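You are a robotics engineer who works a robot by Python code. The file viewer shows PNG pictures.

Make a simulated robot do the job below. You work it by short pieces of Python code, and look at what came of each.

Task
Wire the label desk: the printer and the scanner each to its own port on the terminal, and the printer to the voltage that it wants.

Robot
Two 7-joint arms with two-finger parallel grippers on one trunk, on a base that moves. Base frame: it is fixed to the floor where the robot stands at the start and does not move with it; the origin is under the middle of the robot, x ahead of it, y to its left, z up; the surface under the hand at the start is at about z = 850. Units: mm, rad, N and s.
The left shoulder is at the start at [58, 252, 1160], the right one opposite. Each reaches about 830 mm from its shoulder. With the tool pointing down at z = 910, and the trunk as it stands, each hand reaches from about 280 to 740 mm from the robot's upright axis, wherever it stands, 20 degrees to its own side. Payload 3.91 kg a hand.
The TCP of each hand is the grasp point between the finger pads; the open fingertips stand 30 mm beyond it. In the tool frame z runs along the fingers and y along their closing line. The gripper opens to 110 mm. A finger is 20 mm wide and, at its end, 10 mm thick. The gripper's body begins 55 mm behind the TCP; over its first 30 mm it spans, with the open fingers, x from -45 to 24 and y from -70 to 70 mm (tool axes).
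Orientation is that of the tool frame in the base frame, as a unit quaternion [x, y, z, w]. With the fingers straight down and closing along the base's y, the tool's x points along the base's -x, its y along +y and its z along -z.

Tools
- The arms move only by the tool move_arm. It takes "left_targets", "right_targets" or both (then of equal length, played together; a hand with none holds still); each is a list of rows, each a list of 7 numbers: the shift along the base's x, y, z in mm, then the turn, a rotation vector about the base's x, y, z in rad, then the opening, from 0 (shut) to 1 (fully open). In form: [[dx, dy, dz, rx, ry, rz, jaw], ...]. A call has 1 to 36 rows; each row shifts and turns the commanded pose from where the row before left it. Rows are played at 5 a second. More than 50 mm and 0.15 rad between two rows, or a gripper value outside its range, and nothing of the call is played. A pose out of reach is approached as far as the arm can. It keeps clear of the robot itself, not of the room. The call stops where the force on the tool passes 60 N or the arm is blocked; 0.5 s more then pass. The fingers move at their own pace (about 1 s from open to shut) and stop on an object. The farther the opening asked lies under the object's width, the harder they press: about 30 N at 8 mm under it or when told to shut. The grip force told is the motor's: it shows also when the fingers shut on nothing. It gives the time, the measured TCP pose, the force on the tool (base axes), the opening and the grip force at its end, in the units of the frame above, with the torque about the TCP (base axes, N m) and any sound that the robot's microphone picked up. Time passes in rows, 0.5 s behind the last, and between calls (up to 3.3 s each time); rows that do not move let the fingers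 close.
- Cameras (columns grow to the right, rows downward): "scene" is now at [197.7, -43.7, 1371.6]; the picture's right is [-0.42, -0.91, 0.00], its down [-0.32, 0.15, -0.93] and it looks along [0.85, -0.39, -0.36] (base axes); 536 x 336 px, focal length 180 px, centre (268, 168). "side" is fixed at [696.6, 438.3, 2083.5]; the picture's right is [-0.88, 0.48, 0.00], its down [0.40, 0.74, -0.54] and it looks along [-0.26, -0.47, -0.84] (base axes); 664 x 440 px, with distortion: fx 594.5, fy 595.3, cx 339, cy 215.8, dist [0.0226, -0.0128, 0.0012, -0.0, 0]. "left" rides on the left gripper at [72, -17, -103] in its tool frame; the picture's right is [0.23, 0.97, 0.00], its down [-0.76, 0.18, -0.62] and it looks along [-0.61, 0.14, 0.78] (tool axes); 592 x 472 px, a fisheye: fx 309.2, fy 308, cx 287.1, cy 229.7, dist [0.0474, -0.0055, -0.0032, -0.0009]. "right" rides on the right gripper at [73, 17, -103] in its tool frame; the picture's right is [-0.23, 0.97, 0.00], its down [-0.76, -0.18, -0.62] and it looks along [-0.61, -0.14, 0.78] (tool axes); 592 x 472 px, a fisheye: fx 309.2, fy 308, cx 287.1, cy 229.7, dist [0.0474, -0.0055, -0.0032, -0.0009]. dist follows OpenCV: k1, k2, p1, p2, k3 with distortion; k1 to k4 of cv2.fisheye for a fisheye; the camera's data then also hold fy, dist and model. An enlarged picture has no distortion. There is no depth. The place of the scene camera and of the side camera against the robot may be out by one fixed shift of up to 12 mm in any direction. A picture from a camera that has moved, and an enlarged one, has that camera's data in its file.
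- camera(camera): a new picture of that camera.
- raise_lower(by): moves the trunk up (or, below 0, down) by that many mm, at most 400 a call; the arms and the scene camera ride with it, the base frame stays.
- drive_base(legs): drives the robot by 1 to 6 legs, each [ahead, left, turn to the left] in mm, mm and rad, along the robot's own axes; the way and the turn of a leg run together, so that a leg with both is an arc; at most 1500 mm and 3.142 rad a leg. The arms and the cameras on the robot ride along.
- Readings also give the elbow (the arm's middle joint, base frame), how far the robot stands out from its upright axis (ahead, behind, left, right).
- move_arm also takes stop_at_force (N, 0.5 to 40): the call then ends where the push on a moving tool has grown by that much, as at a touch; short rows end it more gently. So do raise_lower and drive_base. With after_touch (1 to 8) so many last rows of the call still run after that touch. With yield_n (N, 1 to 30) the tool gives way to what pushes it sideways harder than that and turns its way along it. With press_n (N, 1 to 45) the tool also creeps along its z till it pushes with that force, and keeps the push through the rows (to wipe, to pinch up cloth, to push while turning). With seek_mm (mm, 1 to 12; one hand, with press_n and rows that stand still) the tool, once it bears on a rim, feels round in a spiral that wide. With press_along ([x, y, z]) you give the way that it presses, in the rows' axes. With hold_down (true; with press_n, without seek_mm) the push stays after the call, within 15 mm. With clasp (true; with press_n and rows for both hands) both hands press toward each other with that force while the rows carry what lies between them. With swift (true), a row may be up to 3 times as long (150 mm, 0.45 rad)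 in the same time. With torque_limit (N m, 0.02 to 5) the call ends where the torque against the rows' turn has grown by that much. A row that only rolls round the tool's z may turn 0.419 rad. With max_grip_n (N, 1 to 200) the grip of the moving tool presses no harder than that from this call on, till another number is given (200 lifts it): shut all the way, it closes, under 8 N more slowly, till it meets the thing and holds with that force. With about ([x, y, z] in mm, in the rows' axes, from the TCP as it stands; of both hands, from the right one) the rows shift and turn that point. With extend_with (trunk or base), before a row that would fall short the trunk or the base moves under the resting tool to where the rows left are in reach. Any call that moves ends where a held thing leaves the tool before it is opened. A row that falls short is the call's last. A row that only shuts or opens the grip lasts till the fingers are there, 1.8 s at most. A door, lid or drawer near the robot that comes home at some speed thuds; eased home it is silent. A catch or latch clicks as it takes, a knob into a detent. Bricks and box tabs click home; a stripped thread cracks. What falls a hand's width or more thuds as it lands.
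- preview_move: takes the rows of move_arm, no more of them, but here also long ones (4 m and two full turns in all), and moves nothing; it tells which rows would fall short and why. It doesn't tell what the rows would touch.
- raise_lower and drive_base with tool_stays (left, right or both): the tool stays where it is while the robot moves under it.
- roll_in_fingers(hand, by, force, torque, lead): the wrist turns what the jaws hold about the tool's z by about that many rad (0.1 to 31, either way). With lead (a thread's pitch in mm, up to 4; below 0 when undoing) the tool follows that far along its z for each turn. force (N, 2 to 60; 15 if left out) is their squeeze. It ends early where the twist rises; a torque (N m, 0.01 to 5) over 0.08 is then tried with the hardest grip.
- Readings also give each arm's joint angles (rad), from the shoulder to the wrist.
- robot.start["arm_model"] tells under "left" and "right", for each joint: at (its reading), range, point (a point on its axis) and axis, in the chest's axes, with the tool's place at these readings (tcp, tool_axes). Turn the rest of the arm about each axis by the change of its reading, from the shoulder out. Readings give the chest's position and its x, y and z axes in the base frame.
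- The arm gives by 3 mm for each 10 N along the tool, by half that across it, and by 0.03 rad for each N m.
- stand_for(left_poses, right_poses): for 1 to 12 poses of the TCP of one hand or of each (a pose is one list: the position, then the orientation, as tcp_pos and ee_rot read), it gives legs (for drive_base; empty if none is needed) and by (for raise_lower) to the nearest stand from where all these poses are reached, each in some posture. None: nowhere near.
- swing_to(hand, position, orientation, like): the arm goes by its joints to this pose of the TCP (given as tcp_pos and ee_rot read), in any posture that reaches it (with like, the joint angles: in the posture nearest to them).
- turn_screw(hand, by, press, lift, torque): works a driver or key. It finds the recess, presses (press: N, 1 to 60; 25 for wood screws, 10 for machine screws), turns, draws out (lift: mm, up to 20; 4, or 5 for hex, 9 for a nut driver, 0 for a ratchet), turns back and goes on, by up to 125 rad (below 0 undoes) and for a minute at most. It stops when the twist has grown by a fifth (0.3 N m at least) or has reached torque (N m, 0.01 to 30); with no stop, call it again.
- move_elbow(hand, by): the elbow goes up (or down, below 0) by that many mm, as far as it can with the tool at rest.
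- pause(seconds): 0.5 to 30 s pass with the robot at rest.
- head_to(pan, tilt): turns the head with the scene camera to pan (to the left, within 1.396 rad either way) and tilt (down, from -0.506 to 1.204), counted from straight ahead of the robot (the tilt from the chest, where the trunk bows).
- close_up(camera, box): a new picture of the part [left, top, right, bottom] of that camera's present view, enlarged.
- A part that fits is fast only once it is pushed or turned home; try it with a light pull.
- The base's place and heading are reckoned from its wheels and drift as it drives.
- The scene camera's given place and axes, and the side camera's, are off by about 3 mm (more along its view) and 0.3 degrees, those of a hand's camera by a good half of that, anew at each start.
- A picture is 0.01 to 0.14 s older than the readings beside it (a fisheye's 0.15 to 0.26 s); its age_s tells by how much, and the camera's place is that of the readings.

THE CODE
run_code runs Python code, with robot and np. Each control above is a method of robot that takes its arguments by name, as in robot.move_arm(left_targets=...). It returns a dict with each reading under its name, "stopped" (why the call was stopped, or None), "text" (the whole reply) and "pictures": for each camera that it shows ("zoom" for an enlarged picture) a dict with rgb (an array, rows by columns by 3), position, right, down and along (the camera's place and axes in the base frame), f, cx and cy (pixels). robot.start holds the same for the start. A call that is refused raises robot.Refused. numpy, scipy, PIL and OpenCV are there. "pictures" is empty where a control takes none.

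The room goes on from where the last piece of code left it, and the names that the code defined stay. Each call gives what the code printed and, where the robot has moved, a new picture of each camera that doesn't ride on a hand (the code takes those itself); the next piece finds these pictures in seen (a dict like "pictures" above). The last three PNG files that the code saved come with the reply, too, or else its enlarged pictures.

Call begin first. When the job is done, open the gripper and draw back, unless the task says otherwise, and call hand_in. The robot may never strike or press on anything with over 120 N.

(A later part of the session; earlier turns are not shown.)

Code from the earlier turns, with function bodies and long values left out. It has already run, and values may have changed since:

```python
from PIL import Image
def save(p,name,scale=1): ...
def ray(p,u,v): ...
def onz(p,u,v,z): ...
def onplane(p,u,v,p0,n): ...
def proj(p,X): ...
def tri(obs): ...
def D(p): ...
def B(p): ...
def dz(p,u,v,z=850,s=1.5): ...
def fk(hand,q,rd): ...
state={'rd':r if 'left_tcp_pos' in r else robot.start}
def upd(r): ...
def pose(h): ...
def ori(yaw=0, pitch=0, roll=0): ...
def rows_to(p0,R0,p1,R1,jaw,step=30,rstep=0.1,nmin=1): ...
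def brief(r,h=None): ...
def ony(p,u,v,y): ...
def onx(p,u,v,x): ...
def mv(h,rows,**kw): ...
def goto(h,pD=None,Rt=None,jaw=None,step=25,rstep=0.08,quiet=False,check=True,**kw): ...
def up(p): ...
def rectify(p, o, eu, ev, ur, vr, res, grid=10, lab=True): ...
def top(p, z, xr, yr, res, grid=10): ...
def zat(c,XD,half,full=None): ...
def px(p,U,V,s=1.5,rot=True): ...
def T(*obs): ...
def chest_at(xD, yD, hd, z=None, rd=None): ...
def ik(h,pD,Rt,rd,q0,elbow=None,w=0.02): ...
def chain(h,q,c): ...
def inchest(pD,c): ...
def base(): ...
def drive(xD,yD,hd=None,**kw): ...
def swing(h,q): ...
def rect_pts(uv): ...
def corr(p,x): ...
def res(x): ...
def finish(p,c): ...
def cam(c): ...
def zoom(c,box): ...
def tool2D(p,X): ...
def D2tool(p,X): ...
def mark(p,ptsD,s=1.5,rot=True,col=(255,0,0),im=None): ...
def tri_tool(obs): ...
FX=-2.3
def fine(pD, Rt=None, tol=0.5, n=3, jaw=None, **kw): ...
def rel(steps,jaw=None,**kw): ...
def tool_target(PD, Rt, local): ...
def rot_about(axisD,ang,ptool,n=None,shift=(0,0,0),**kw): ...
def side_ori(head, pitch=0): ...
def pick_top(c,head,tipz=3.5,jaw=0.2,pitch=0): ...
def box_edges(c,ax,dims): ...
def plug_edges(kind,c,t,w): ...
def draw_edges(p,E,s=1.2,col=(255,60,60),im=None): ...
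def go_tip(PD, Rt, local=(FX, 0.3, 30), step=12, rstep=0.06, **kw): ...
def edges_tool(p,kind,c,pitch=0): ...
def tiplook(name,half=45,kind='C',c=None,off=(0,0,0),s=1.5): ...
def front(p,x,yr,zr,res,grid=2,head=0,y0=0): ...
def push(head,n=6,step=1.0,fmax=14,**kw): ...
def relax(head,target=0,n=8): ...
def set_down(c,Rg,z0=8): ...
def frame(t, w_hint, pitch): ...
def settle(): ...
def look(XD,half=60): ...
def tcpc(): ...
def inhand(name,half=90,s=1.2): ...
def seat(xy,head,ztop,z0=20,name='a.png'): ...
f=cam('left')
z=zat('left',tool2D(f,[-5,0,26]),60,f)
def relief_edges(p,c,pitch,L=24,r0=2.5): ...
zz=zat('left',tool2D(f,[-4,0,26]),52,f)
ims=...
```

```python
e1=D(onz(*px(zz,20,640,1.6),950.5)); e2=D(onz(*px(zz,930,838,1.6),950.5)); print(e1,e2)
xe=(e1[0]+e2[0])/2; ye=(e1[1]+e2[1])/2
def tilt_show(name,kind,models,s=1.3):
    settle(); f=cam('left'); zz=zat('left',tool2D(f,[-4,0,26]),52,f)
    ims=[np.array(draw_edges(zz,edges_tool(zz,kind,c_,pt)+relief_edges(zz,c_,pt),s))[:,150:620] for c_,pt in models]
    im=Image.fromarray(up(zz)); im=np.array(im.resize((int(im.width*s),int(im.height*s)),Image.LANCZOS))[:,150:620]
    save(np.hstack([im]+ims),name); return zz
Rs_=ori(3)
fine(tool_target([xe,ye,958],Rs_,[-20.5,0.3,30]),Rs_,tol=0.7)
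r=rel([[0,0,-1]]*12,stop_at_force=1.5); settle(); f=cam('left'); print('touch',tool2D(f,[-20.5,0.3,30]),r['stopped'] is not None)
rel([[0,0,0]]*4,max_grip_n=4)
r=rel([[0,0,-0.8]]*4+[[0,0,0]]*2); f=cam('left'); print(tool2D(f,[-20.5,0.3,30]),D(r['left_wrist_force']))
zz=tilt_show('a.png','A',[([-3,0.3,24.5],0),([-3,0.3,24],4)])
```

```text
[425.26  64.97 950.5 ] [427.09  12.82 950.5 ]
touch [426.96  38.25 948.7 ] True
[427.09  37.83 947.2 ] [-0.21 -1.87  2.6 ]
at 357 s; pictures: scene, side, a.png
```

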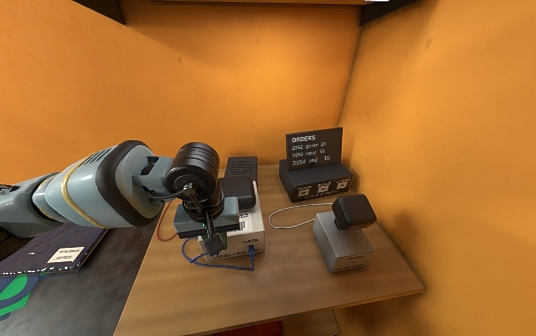

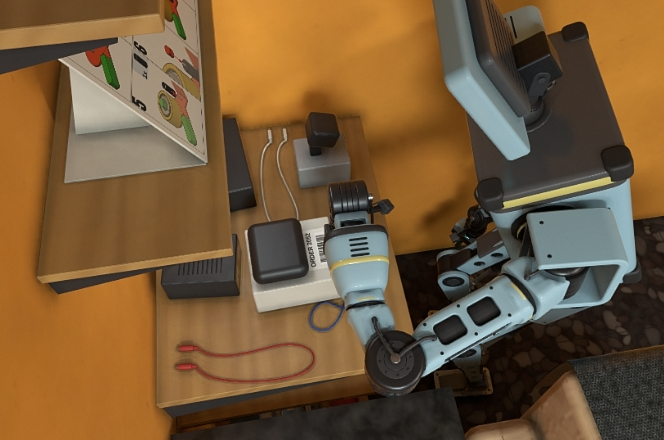

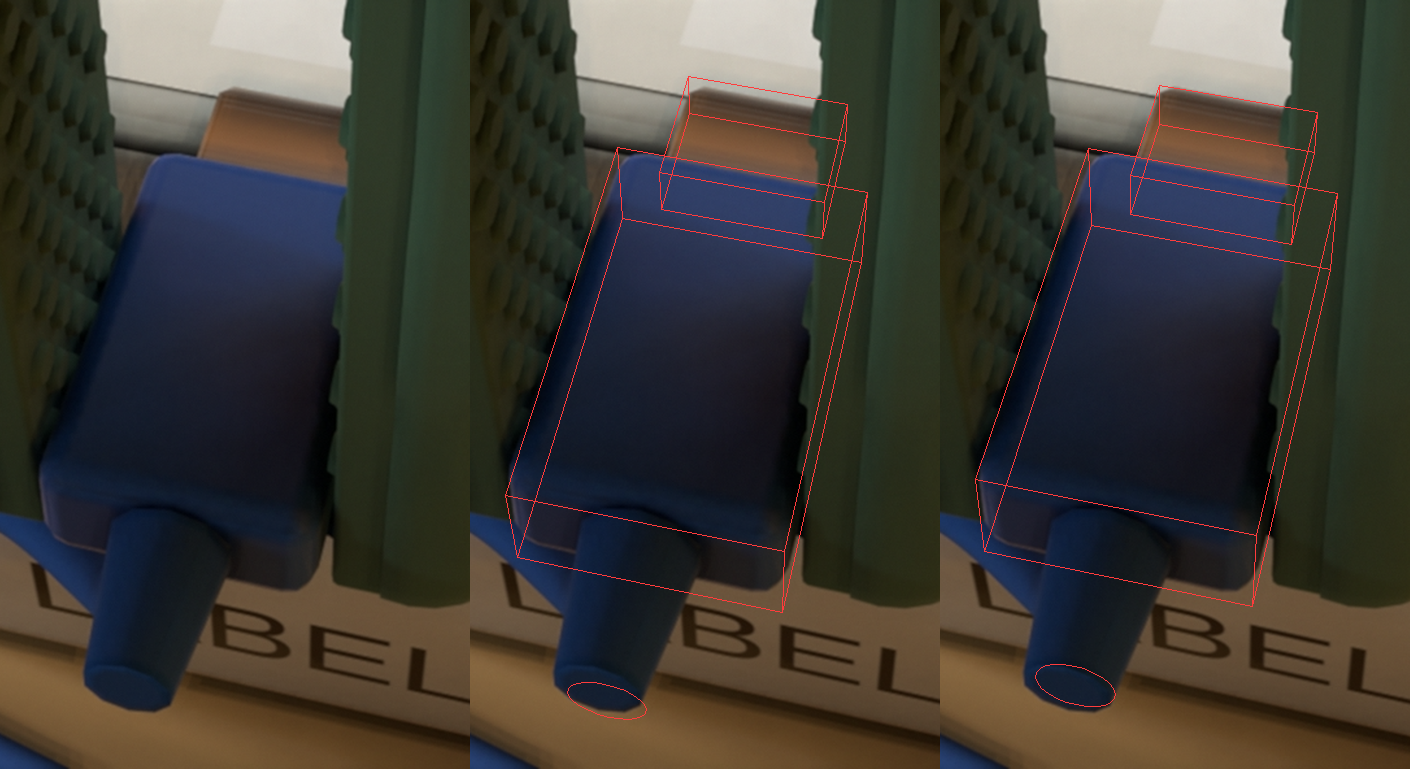

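```python
r=rel([[0,0,-0.8]]*2+[[0,0,0]]*2); f=cam('left'); print(tool2D(f,[-20.5,0.3,30]),D(r['left_wrist_force']))
rel([[0,0,0]]*3,max_grip_n=200)
rel([[0,0,4],[-3,0,4],[-8,0,4]])
zz=tilt_show('a.png','A',[([-3.3,0.5,23.8],0),([-3.3,0.5,23.8],3)])
```

```text
[426.36  37.88 944.99] [-0.    0.32  2.8 ]
at 361 s; pictures: scene, side, a.png
```

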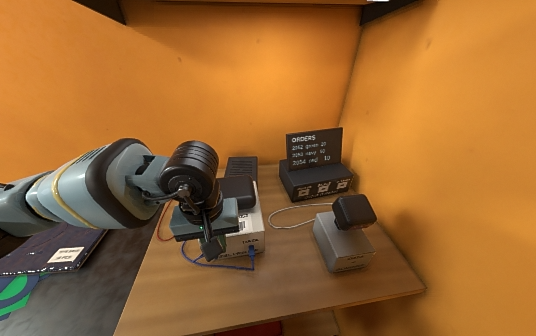

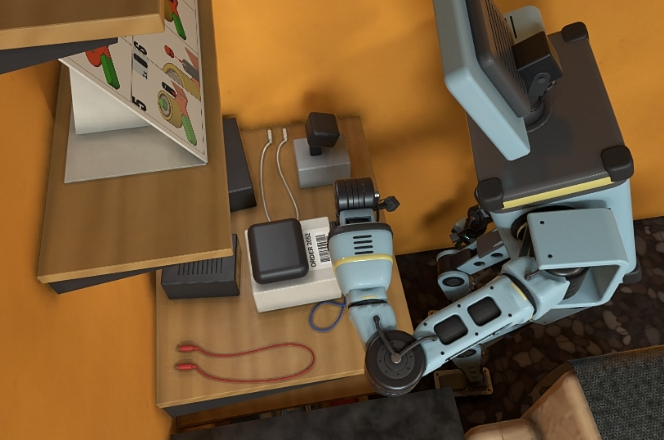

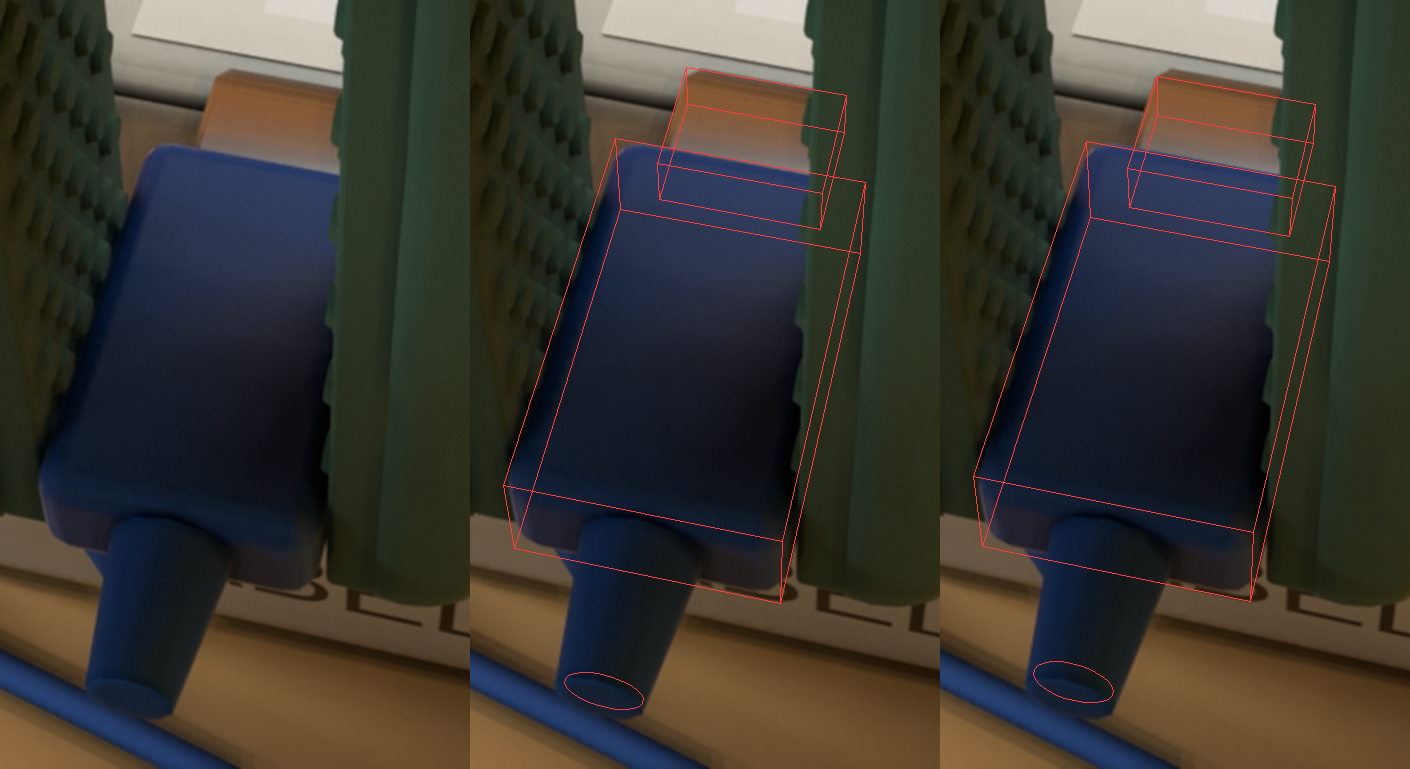

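```python
TIP=np.array([-26.7,0.5,23.6]); cIn=[-3.7,0.5,23.6]
go_tip([345,10,950],ori(3),step=12)
go_tip([340,-110,950],ori(3),step=12)
go_tip([400,-135,960],ori(3),step=12); brief(state['rd'],'left')
settle(); f=cam('left'); save(up(f),'a.png',1.5); fS1=f
zS1=zat('left',[400,-270,960],120,f)
save(zoom('side',[240,100,440,340]),'b.png',1.3)
```

```text
left tcpD [ 396.34 -135.74  990.9 ] F_D [ 0.44  0.57 -0.5 ] gap 16.9 gf 30.1 elbowD [ 399.23  169.77 1134.2 ] q [1.915, 0.075, -1.407, 1.628, -1.649, 1.73, -1.41]
  | left joints allow a turn about the tool's z of: [1.571, -4.363]
at 367 s; pictures: scene, side, a.png, b.png
```

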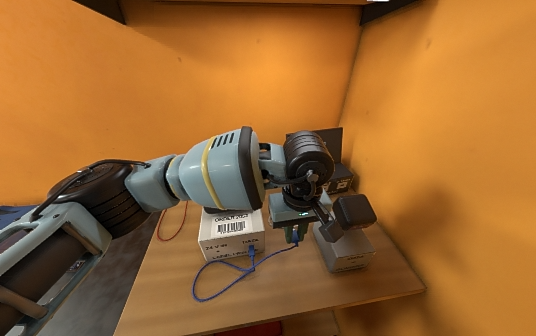

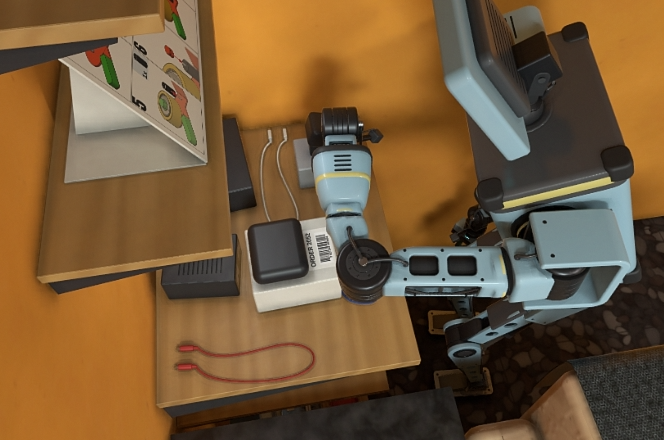

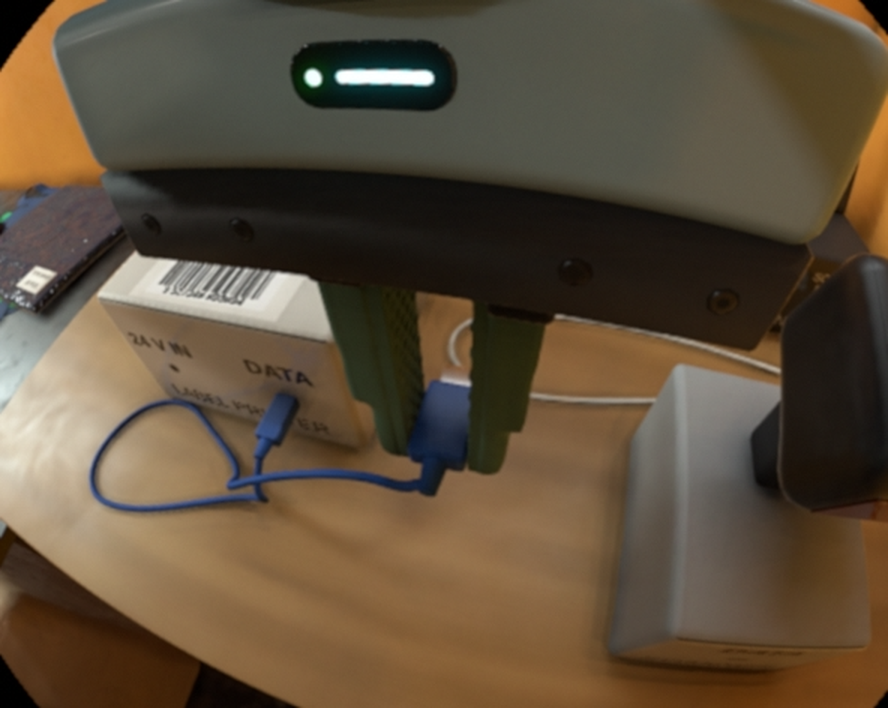

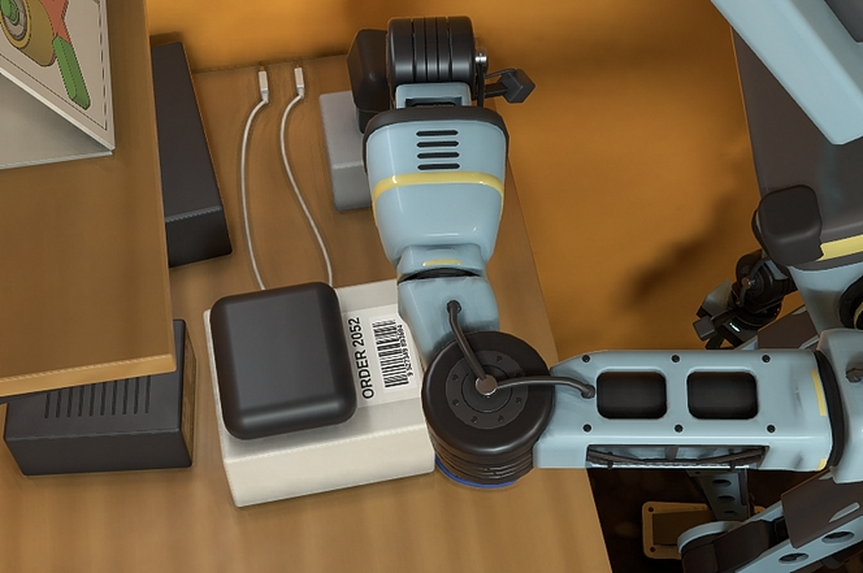

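```python
drive(55,-35,-22,tool_stays='left')
go_tip([480,-140,960],ori(3),step=12)
go_tip([545,-150,950],ori(-5),step=12); brief(state['rd'],'left')
f,zt1=look([605,-250,897],90); save(up(f),'a.png',1.5); save(up(zt1),'b.png',1.5); fS2=f
zSc=zoom('side',[240,100,370,200]); save(zSc,'c.png',1.3)
```

```text
base [ 55.1 -38.  -22.3] stands [438.0, 282.0, 401.0, 325.0]
left tcpD [ 395.48 -139.1   989.9 ] F_D [ 0.25 -0.12  0.5 ] gap 16.9 gf 30.5 elbowD [ 535.75  131.   1123.  ] q [1.871, 0.346, -1.374, 2.117, -1.599, 1.766, -0.955]
right tcpD [ -17.31 -263.41  351.7 ] F_D [0.09 0.35 0.9 ] gap 21.5 gf 0.0 elbowD [ -92.5  -249.41  842.8 ] q [-0.009, -0.012, 0.037, 0.675, -2.117, 0.117, -1.822]
left tcpD [ 542.76 -151.56  980.9 ] F_D [-0.75 -0.58 -1.  ] gap 16.9 gf 30.1 elbowD [ 537.88  156.57 1136.9 ] q [1.916, 0.417, -1.429, 1.686, -1.634, 1.688, -1.581]
  | left joints allow a turn about the tool's z of: [1.396, -4.538]
at 374 s; pictures: scene, side, a.png, b.png, c.png
```

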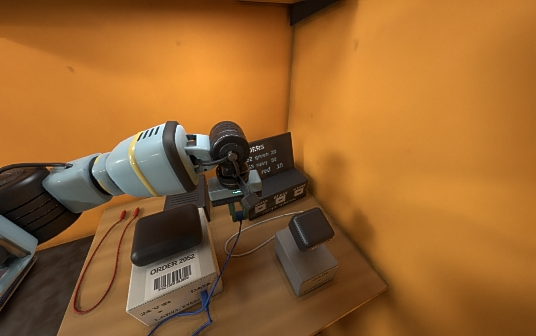

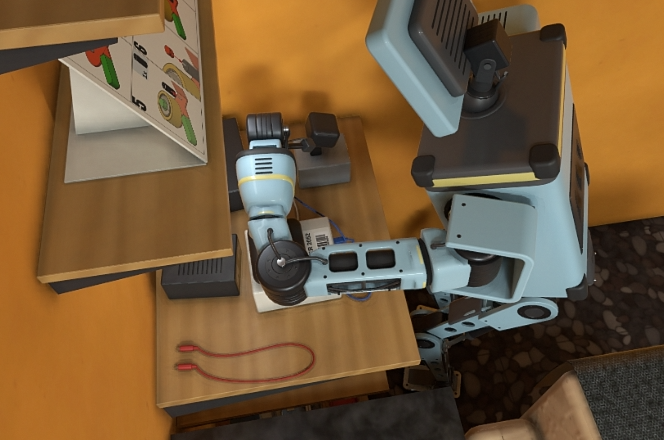

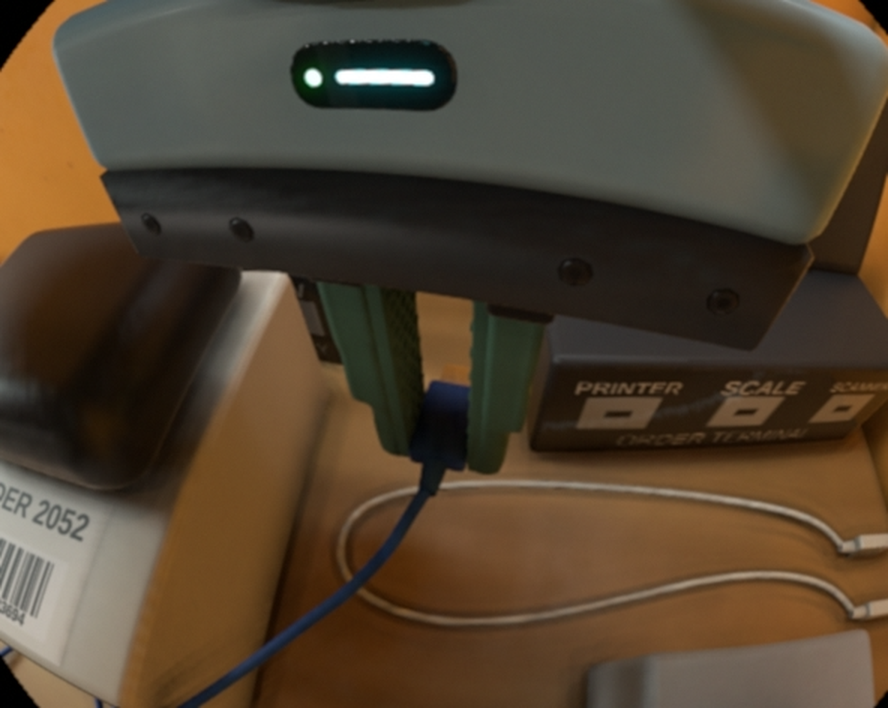

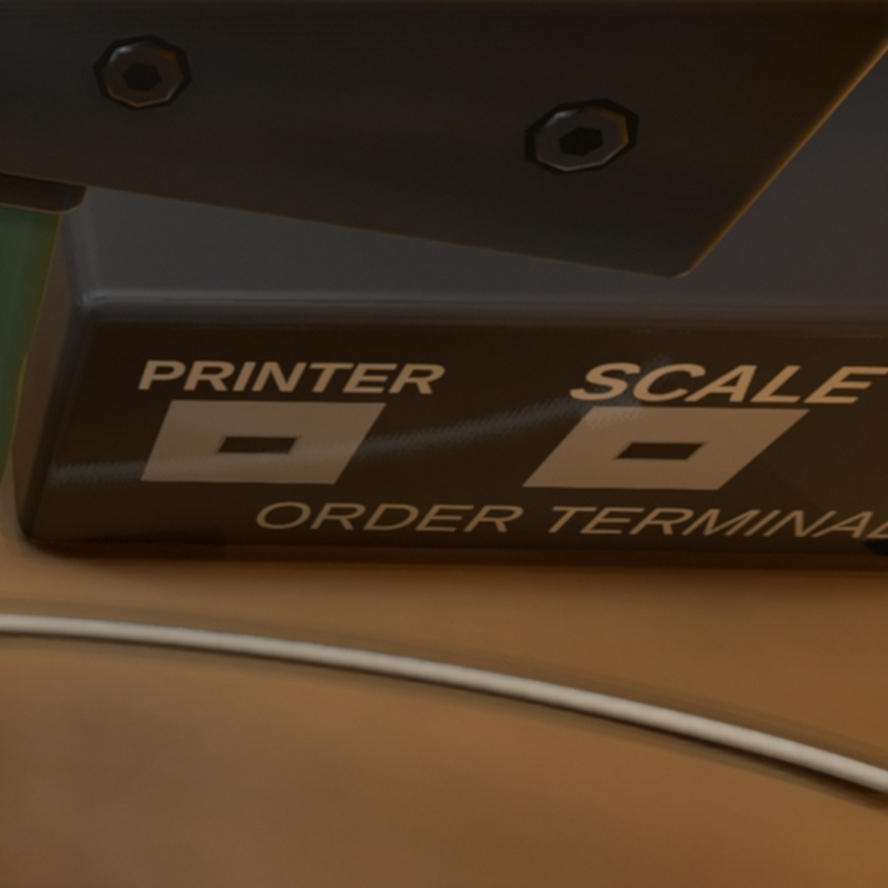

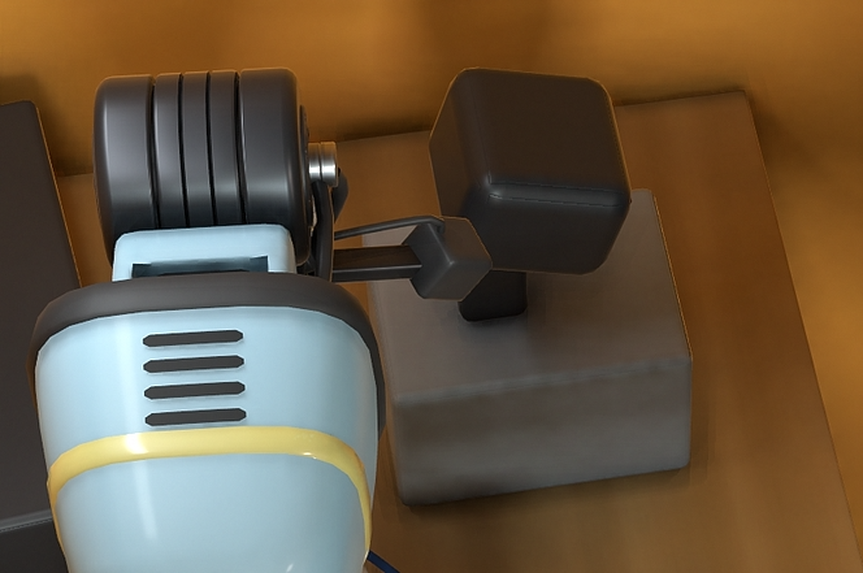

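```python
print('head top-left-back',T(px(zSc,490,188,1.3,False),px(fS1,868,258)))
print('head bot-left-back',T(px(zSc,468,262,1.3,False),px(fS1,785,325)))
print('head bot-left-front',T(px(zSc,592,268,1.3,False),px(fS1,790,500)))
print('base top BL',T(px(zSc,398,400,1.3,False),px(fS1,680,367)),'FL',T(px(zSc,690,360,1.3,False),px(fS1,680,640)))
b1=D(onz(*px(zt1,35,540),852.5)); b2=D(onz(*px(zt1,860,553),852.5)); print('term bottom edge',b1,b2,np.degrees(np.arctan2(b2[0]-b1[0],b1[1]-b2[1])))
go_tip([565,-185,925],ori(0),step=10)
f,zt2=look([605,-240,897],90); save(up(zt2),'a.png',1.5)
```

```text
head top-left-back (array([ 425.1 , -239.42, 1046.19]), [0.93, 0.93])
head bot-left-back (array([ 435.81, -235.28, 1008.34]), [0.34, 0.34])
head bot-left-front (array([ 384.72, -238.81,  990.5 ]), [0.04, 0.04])
base top BL (array([ 470.13, -224.37,  940.11]), [1.22, 1.22]) FL (array([ 348.47, -224.16,  943.9 ]), [3.67, 3.67])
term bottom edge [ 594.6  -192.36  852.5 ] [ 615.09 -371.9   852.5 ] 6.509260489627348
at 375 s; pictures: scene, side, a.png
```

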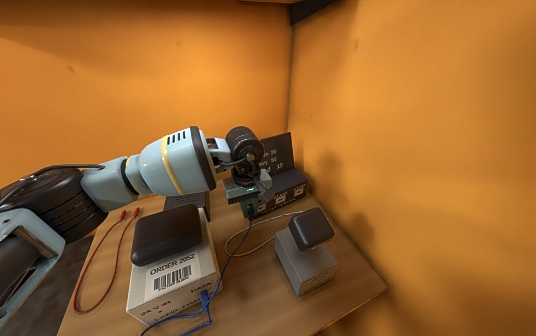

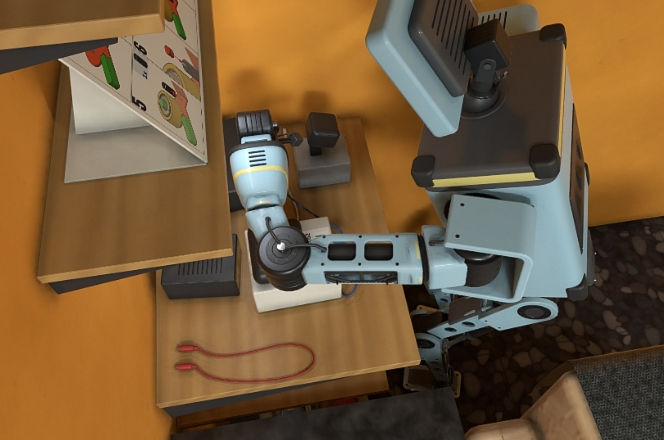

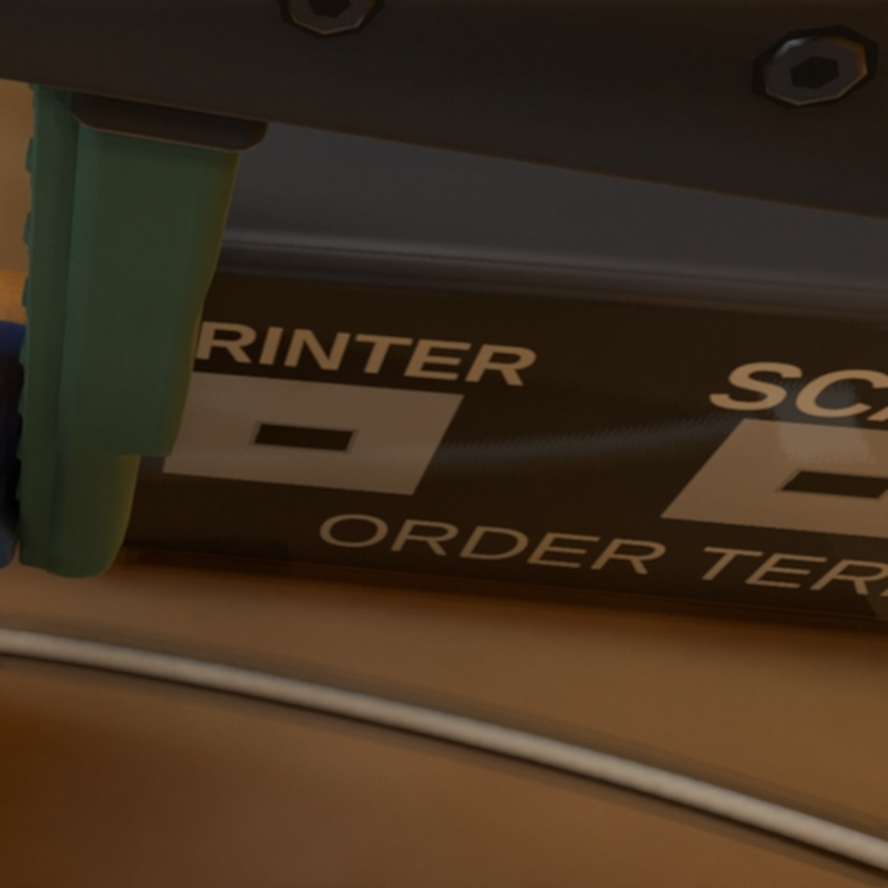

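```python
P,e=T(px(zt1,258,444),px(zt2,305,437)); print(P,e, D(onz(*px(zt2,305,437),895.8)))
HT=6.5; dT=np.array([np.cos(np.radians(HT)),np.sin(np.radians(HT)),0]); Ri=ori(HT)
PP=D(onz(*px(zt2,305,437),895.8))
go_tip(PP-dT*14+[0,0,15],Ri,local=TIP,step=8)
fine(tool_target(PP-dT*7,Ri,TIP),Ri,stop_at_force=3)
settle(); zi=tiplook('a.png',42,kind='A',c=cIn)
save(front(zi,PP[0],(PP[1]-14,PP[1]+14),(885,907),25,1,head=HT,y0=PP[1]),'b.png')
```

```text
[ 598.96 -229.38  894.61] [0.92, 0.92] [ 599.28 -229.15  895.8 ]
tip [ 590.49 -229.68  895.11]
at 382 s; pictures: scene, side, a.png, b.png
```

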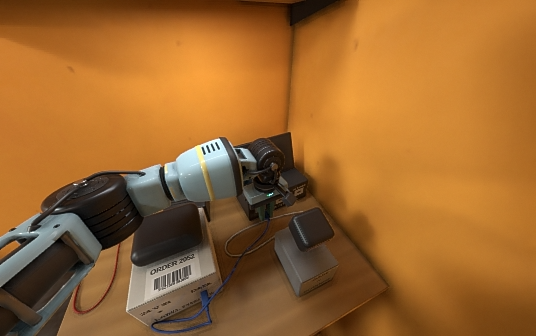

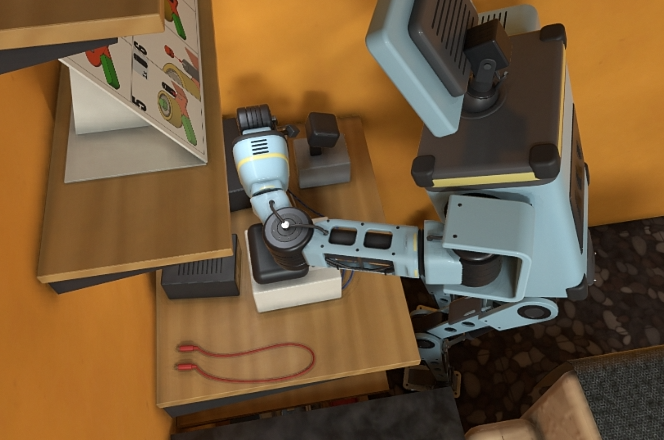

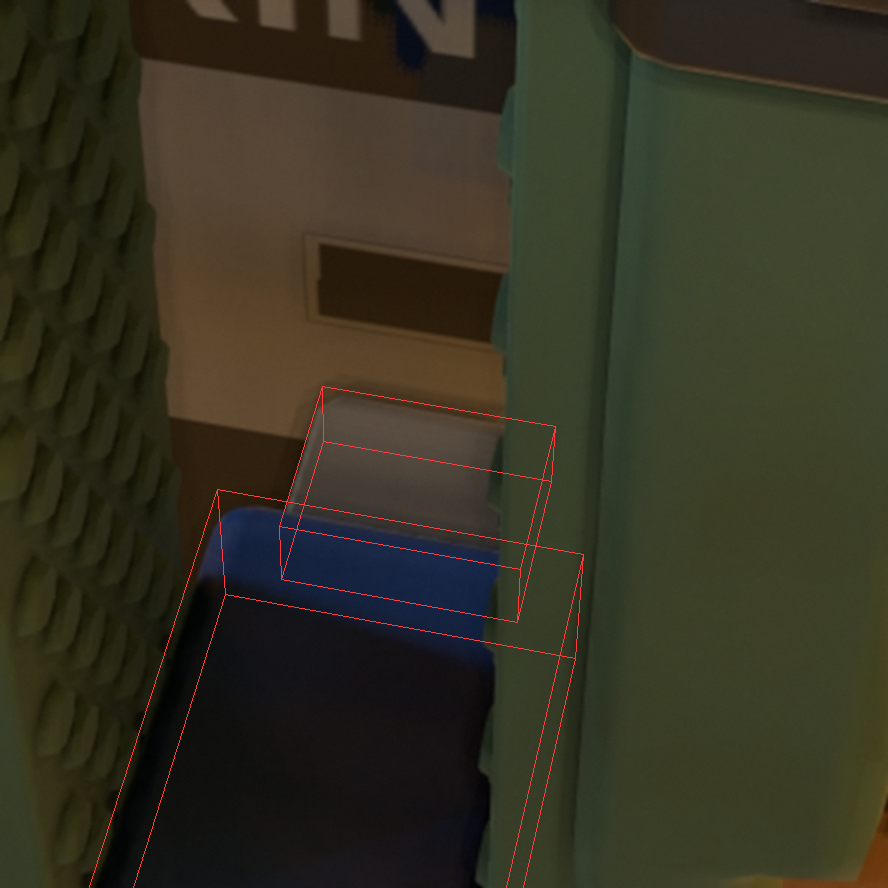

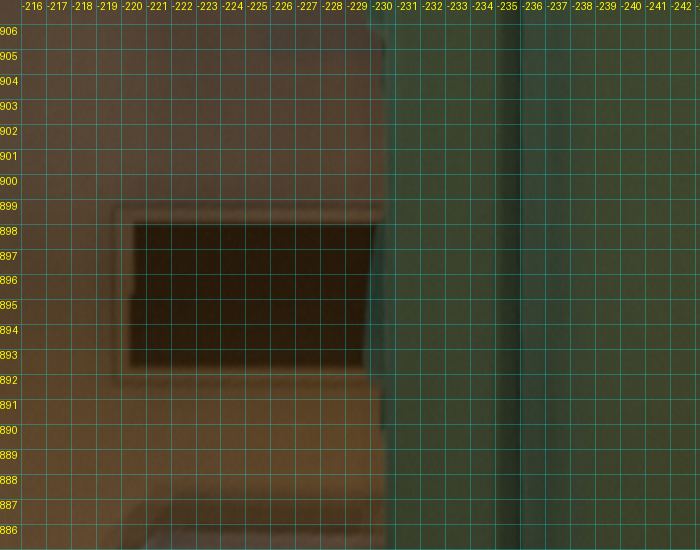

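```python
r=rel([[0,1.7,0.1],list(dT*2.5),list(dT*2.5),[0,0,0],[0,0,0]])
zi=tiplook('a.png',42,kind='A',c=cIn)
r=rel([list(dT*0.7)]*10+[[0,0,0]],stop_at_force=3); brief(r,'left')
settle(); zi=tiplook('b.png',42)
```

```text
tip [ 597.3  -226.5   894.77]
left tcpD [ 574.54 -229.57  918.  ] F_D [-0.03 -0.54 -0.4 ] gap 16.9 gf 30.3 elbowD [ 520.57   72.85 1111.2 ] q [1.845, 0.164, -1.489, 1.267, -1.733, 1.578, -1.541]
STOPPED stopped in row 9 (left hand): the force on the tool changed by as much as was asked; the commanded pose now lies on the row's line, as far along as the tool got
  | left joints allow a turn about the tool's z of: [1.396, -4.712]
  | stopped in row 9 (left hand): the force on the tool changed by as much as was asked; the commanded pose now lies on the row's line, as far along as the tool got
tip [ 600.57 -227.74  893.07]
at 386 s; pictures: scene, side, a.png, b.png
```

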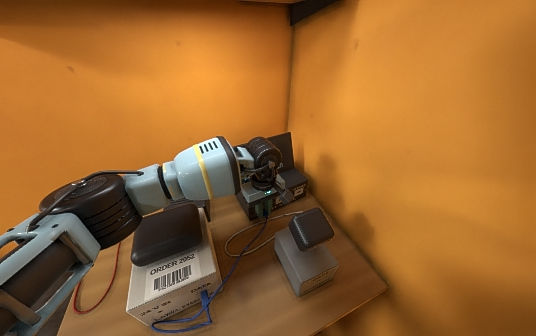

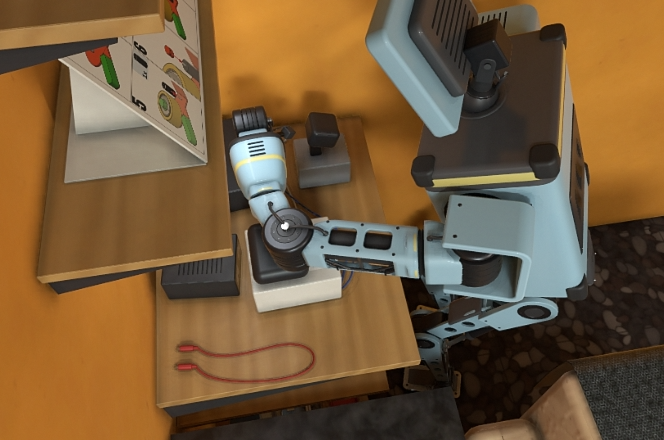

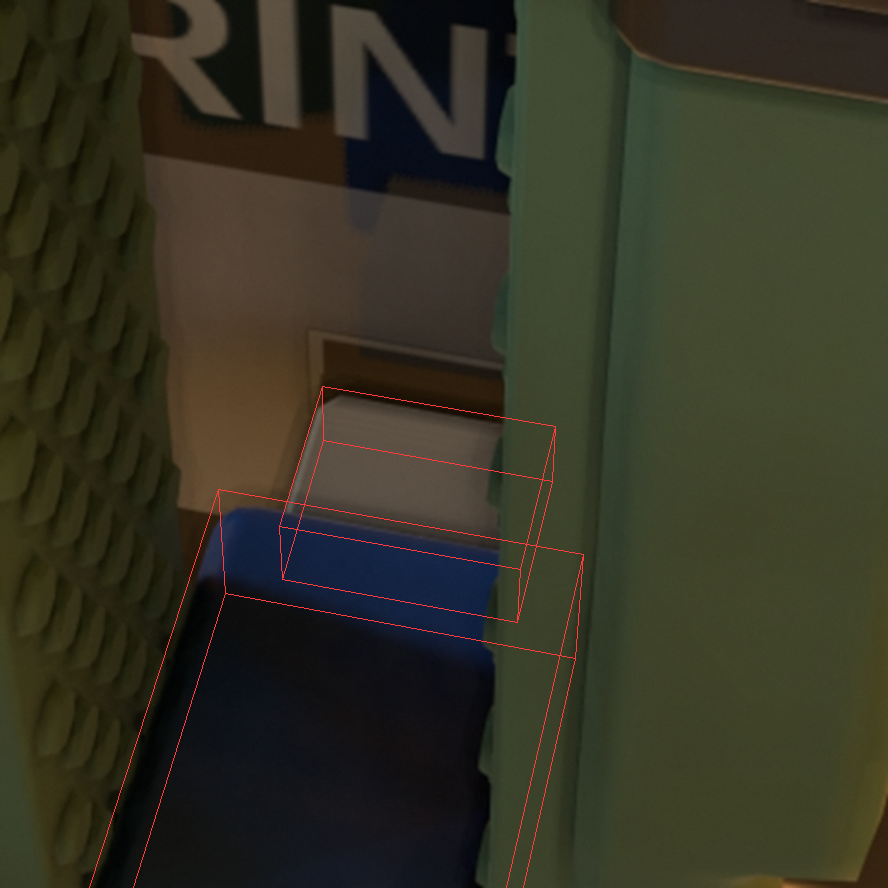

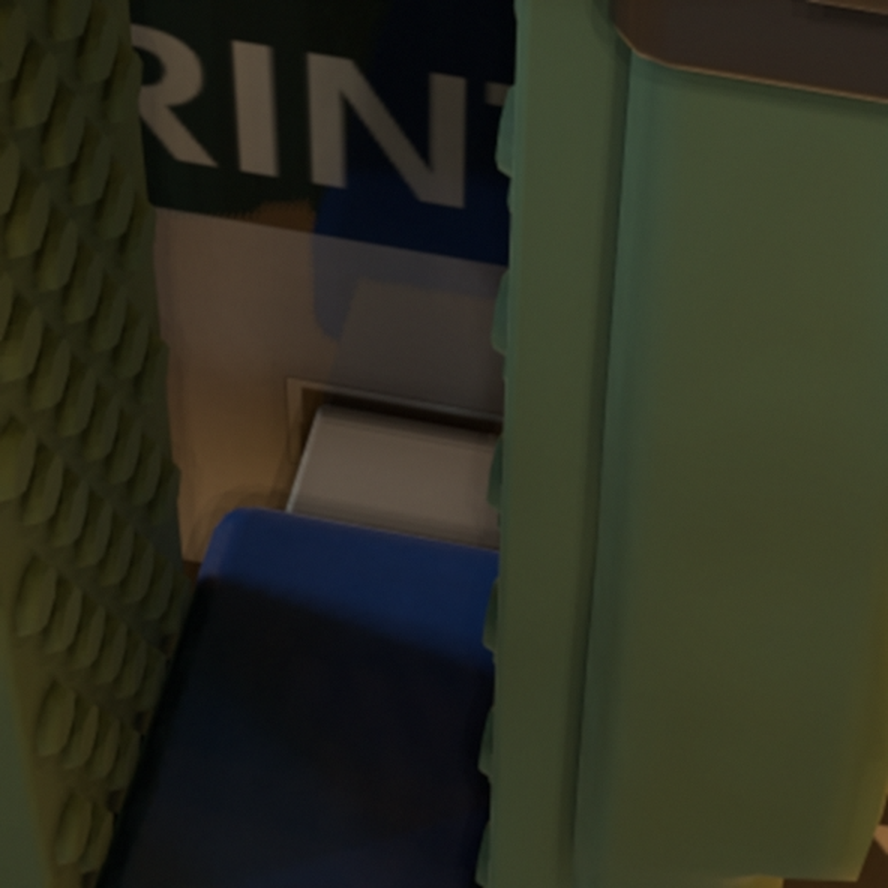

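```python
def push2(head,n=20,step=1.0,fmax=22,maxadv=11,after=1,d=None):
    if d is None: d=np.array([np.cos(np.radians(head)),np.sin(np.radians(head)),0])
    p0=tool2D(cam('left'),TIP); left=None
    for i in range(n):
        r=rel([list(d*step/2)]*2+[[0,0,0]]*2); f=cam('left'); F=D(r['left_wrist_force']); p=tool2D(f,TIP)
        extra=[l for l in r['text'].split('\n') if 'heard' in l.lower() or 'stopped' in l.lower()]
        print('adv %.1f'%((p-p0)@d),p,'F',F,extra)
        if any('snap' in l or 'click' in l for l in extra) and left is None: left=after
        if left is not None:
            if left==0: return True
            left-=1
        if -F@d>fmax or r['stopped'] or (p-p0)@d>maxadv: break
    return left is not None
ok=push2(HT,24,1.0,22,11); print(ok)
zi=tiplook('a.png',42)
```

```text
adv 0.4 [ 600.88 -227.12  895.61] F [-1.84  1.06 -1.8 ] []
adv 0.1 [ 600.6  -227.38  894.47] F [-2.88  0.7  -1.9 ] []
adv 1.2 [ 601.74 -227.19  893.94] F [-4.62  0.85 -0.9 ] []
adv 1.2 [ 601.71 -227.05  894.78] F [-7.51  1.55 -2.1 ] []
adv 1.3 [ 601.78 -227.1   894.84] F [-6.88  1.87 -2.4 ] []
adv 3.1 [ 603.55 -226.81  894.97] F [-8.33  1.8  -2.6 ] []
adv 3.5 [ 603.99 -226.63  893.96] F [-9.46  1.09 -2.9 ] []
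adv 3.6 [ 604.11 -226.61  893.9 ] F [-9.69  1.12 -2.9 ] []
adv 4.8 [ 605.41 -227.45  893.46] F [-10.47   0.64  -2.2 ] []
adv 4.8 [ 605.41 -227.47  893.46] F [-10.7   1.3  -2.1] []
adv 5.1 [ 605.69 -227.39  893.46] F [-11.55   0.38  -1.8 ] []
adv 7.4 [ 607.96 -227.22  894.63] F [-8.61  0.44 -4.  ] ['heard: snap']
adv 7.9 [ 608.34 -226.58  894.66] F [-9.93  0.3  -2.7 ] []
True
tip [ 608.34 -226.58  894.66]
at 398 s; pictures: scene, side, a.png
```

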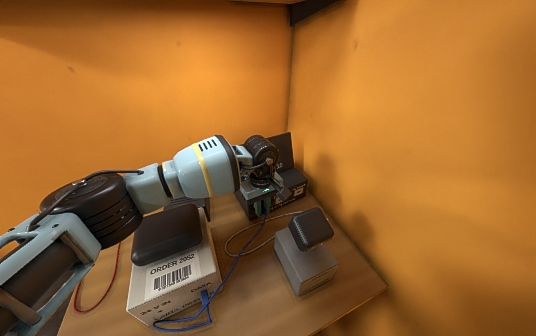

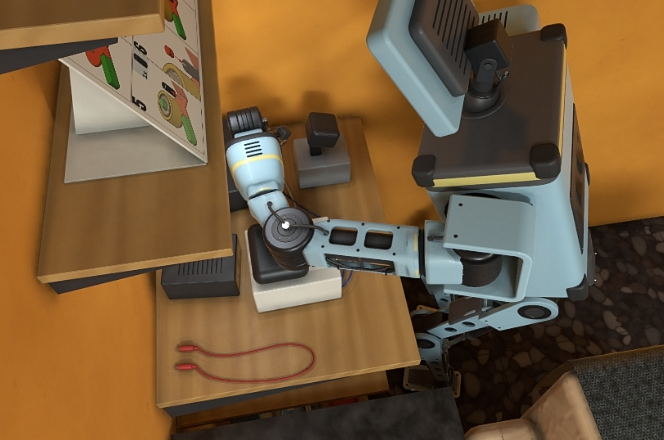

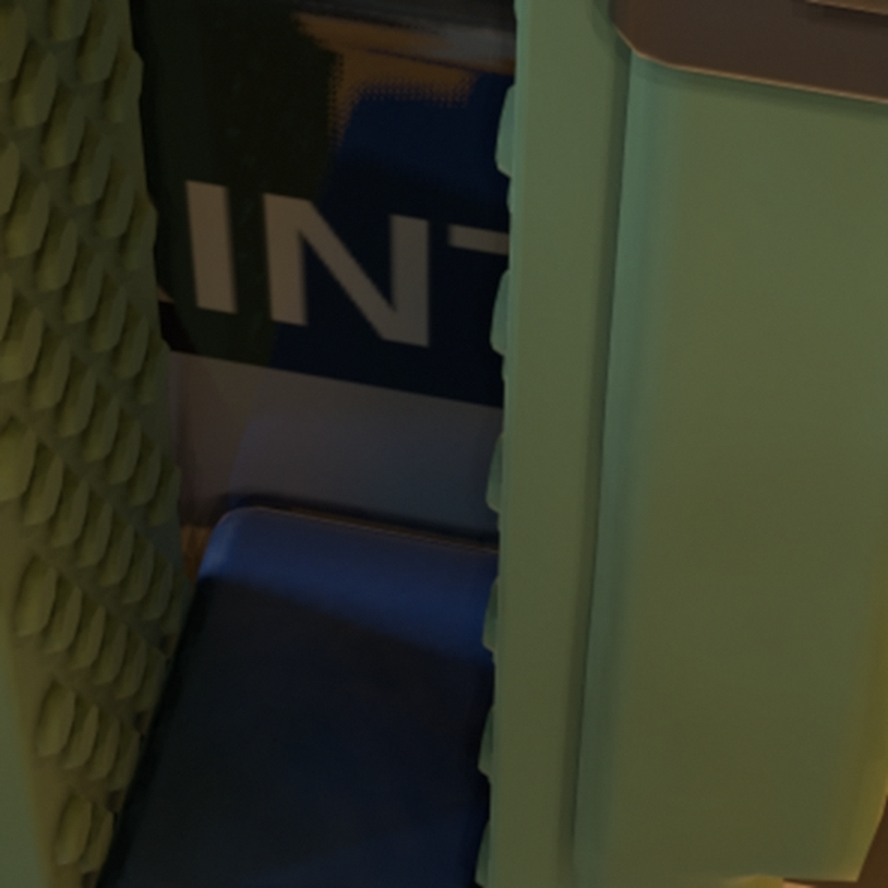

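```python
push2(HT,1,1.2,22,11)
relax(HT,0,3); relax(HT,3.0,3)
zi=tiplook('a.png',42)
relax(HT,0,2)
rel([[0,0,0]],jaw=0.27); rel([[0,0,5]]+[[-2,0,12]]*3)
f,z=look([585,-230,896],70); save(up(z),'b.png',1.2)
go_tip([560,-150,990],ori(-10),step=15)
f,z=look([510,-400,858],70); save(up(f),'c.png',1.5)
```

```text
adv 0.3 [ 608.54 -226.1   894.57] F [-13.2    1.19  -2.7 ] []
  step -3.0 F [-7.67  0.29 -0.92] []
  step -3.0 F [-0.82  0.31 -0.36] []
  step -1.6 F [ 2.88  0.37 -1.55] []
tip [ 607.21 -226.32  894.27]
  step 1.6 F [ 0.25  0.05 -2.27] []
at 410 s; pictures: scene, side, a.png, b.png, c.png
```

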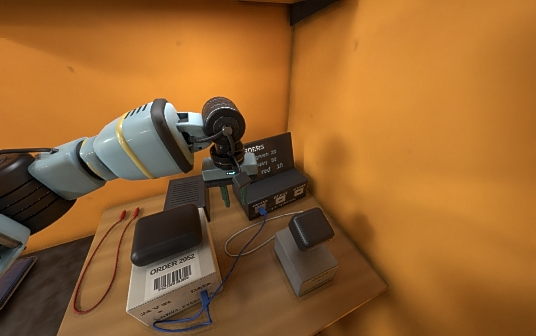

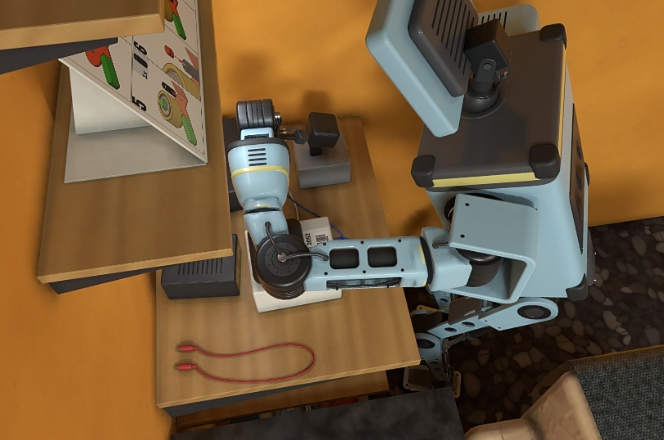

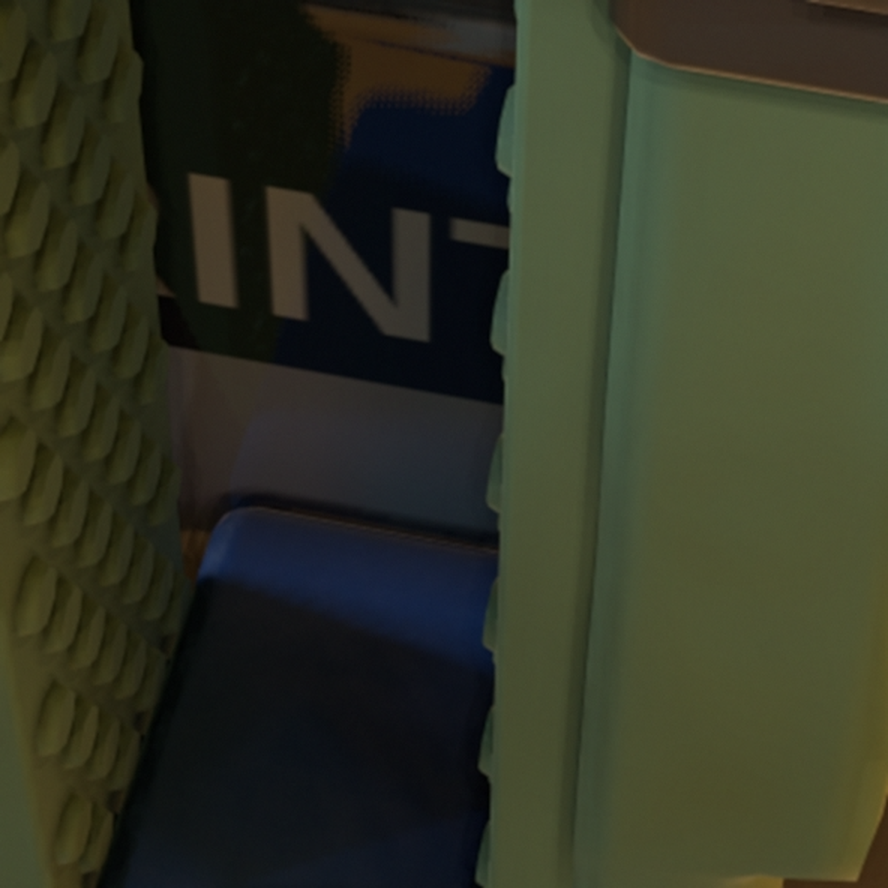

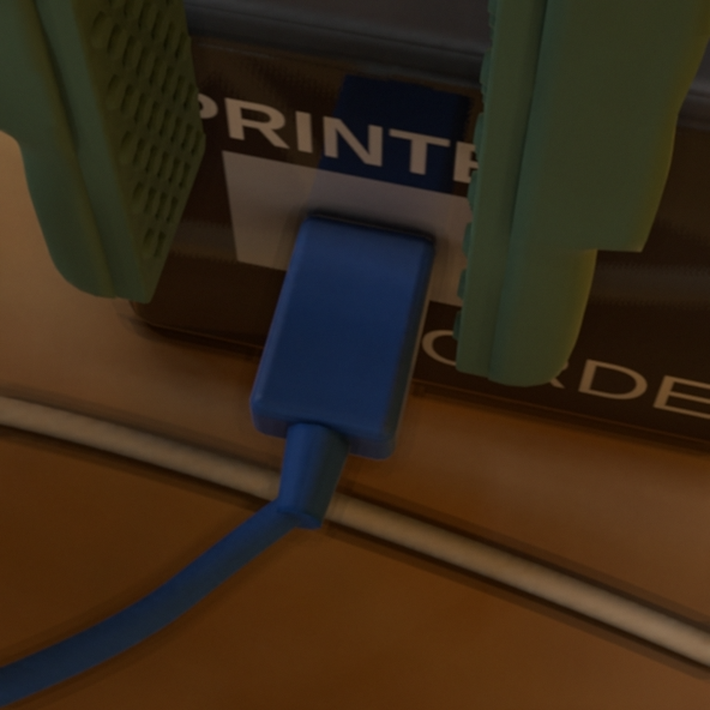

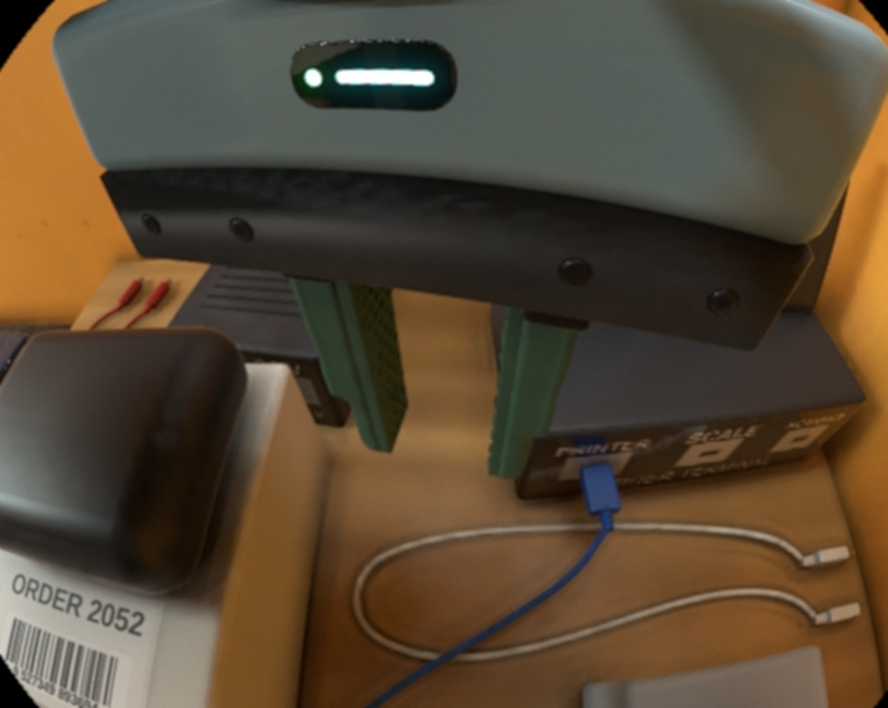

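```python
go_tip([420,-135,1000],ori(0),step=20)
rel([[0,0,0]],jaw=0.0)
go_tip([310,-150,990],ori(0),step=15)
go_tip([300,-215,950],ori(0),step=12); brief(state['rd'],'left')
f,zc1=look([348,-270,897],90); save(up(zc1),'a.png',1.5); save(up(f),'b.png',1.5)
save(zoom('side',[240,100,440,240]),'c.png',1.3)
```

```text
left tcpD [ 297.12 -215.48  977.9 ] F_D [ 0.26 -0.76  0.2 ] gap 0.0 gf 23.6 elbowD [ 499.07   17.71 1154.9 ] q [1.986, -0.012, -1.527, 1.983, -1.569, 1.621, -0.763]
  | left joints allow a turn about the tool's z of: [2.094, -3.665]
at 417 s; pictures: scene, side, a.png, b.png, c.png
```

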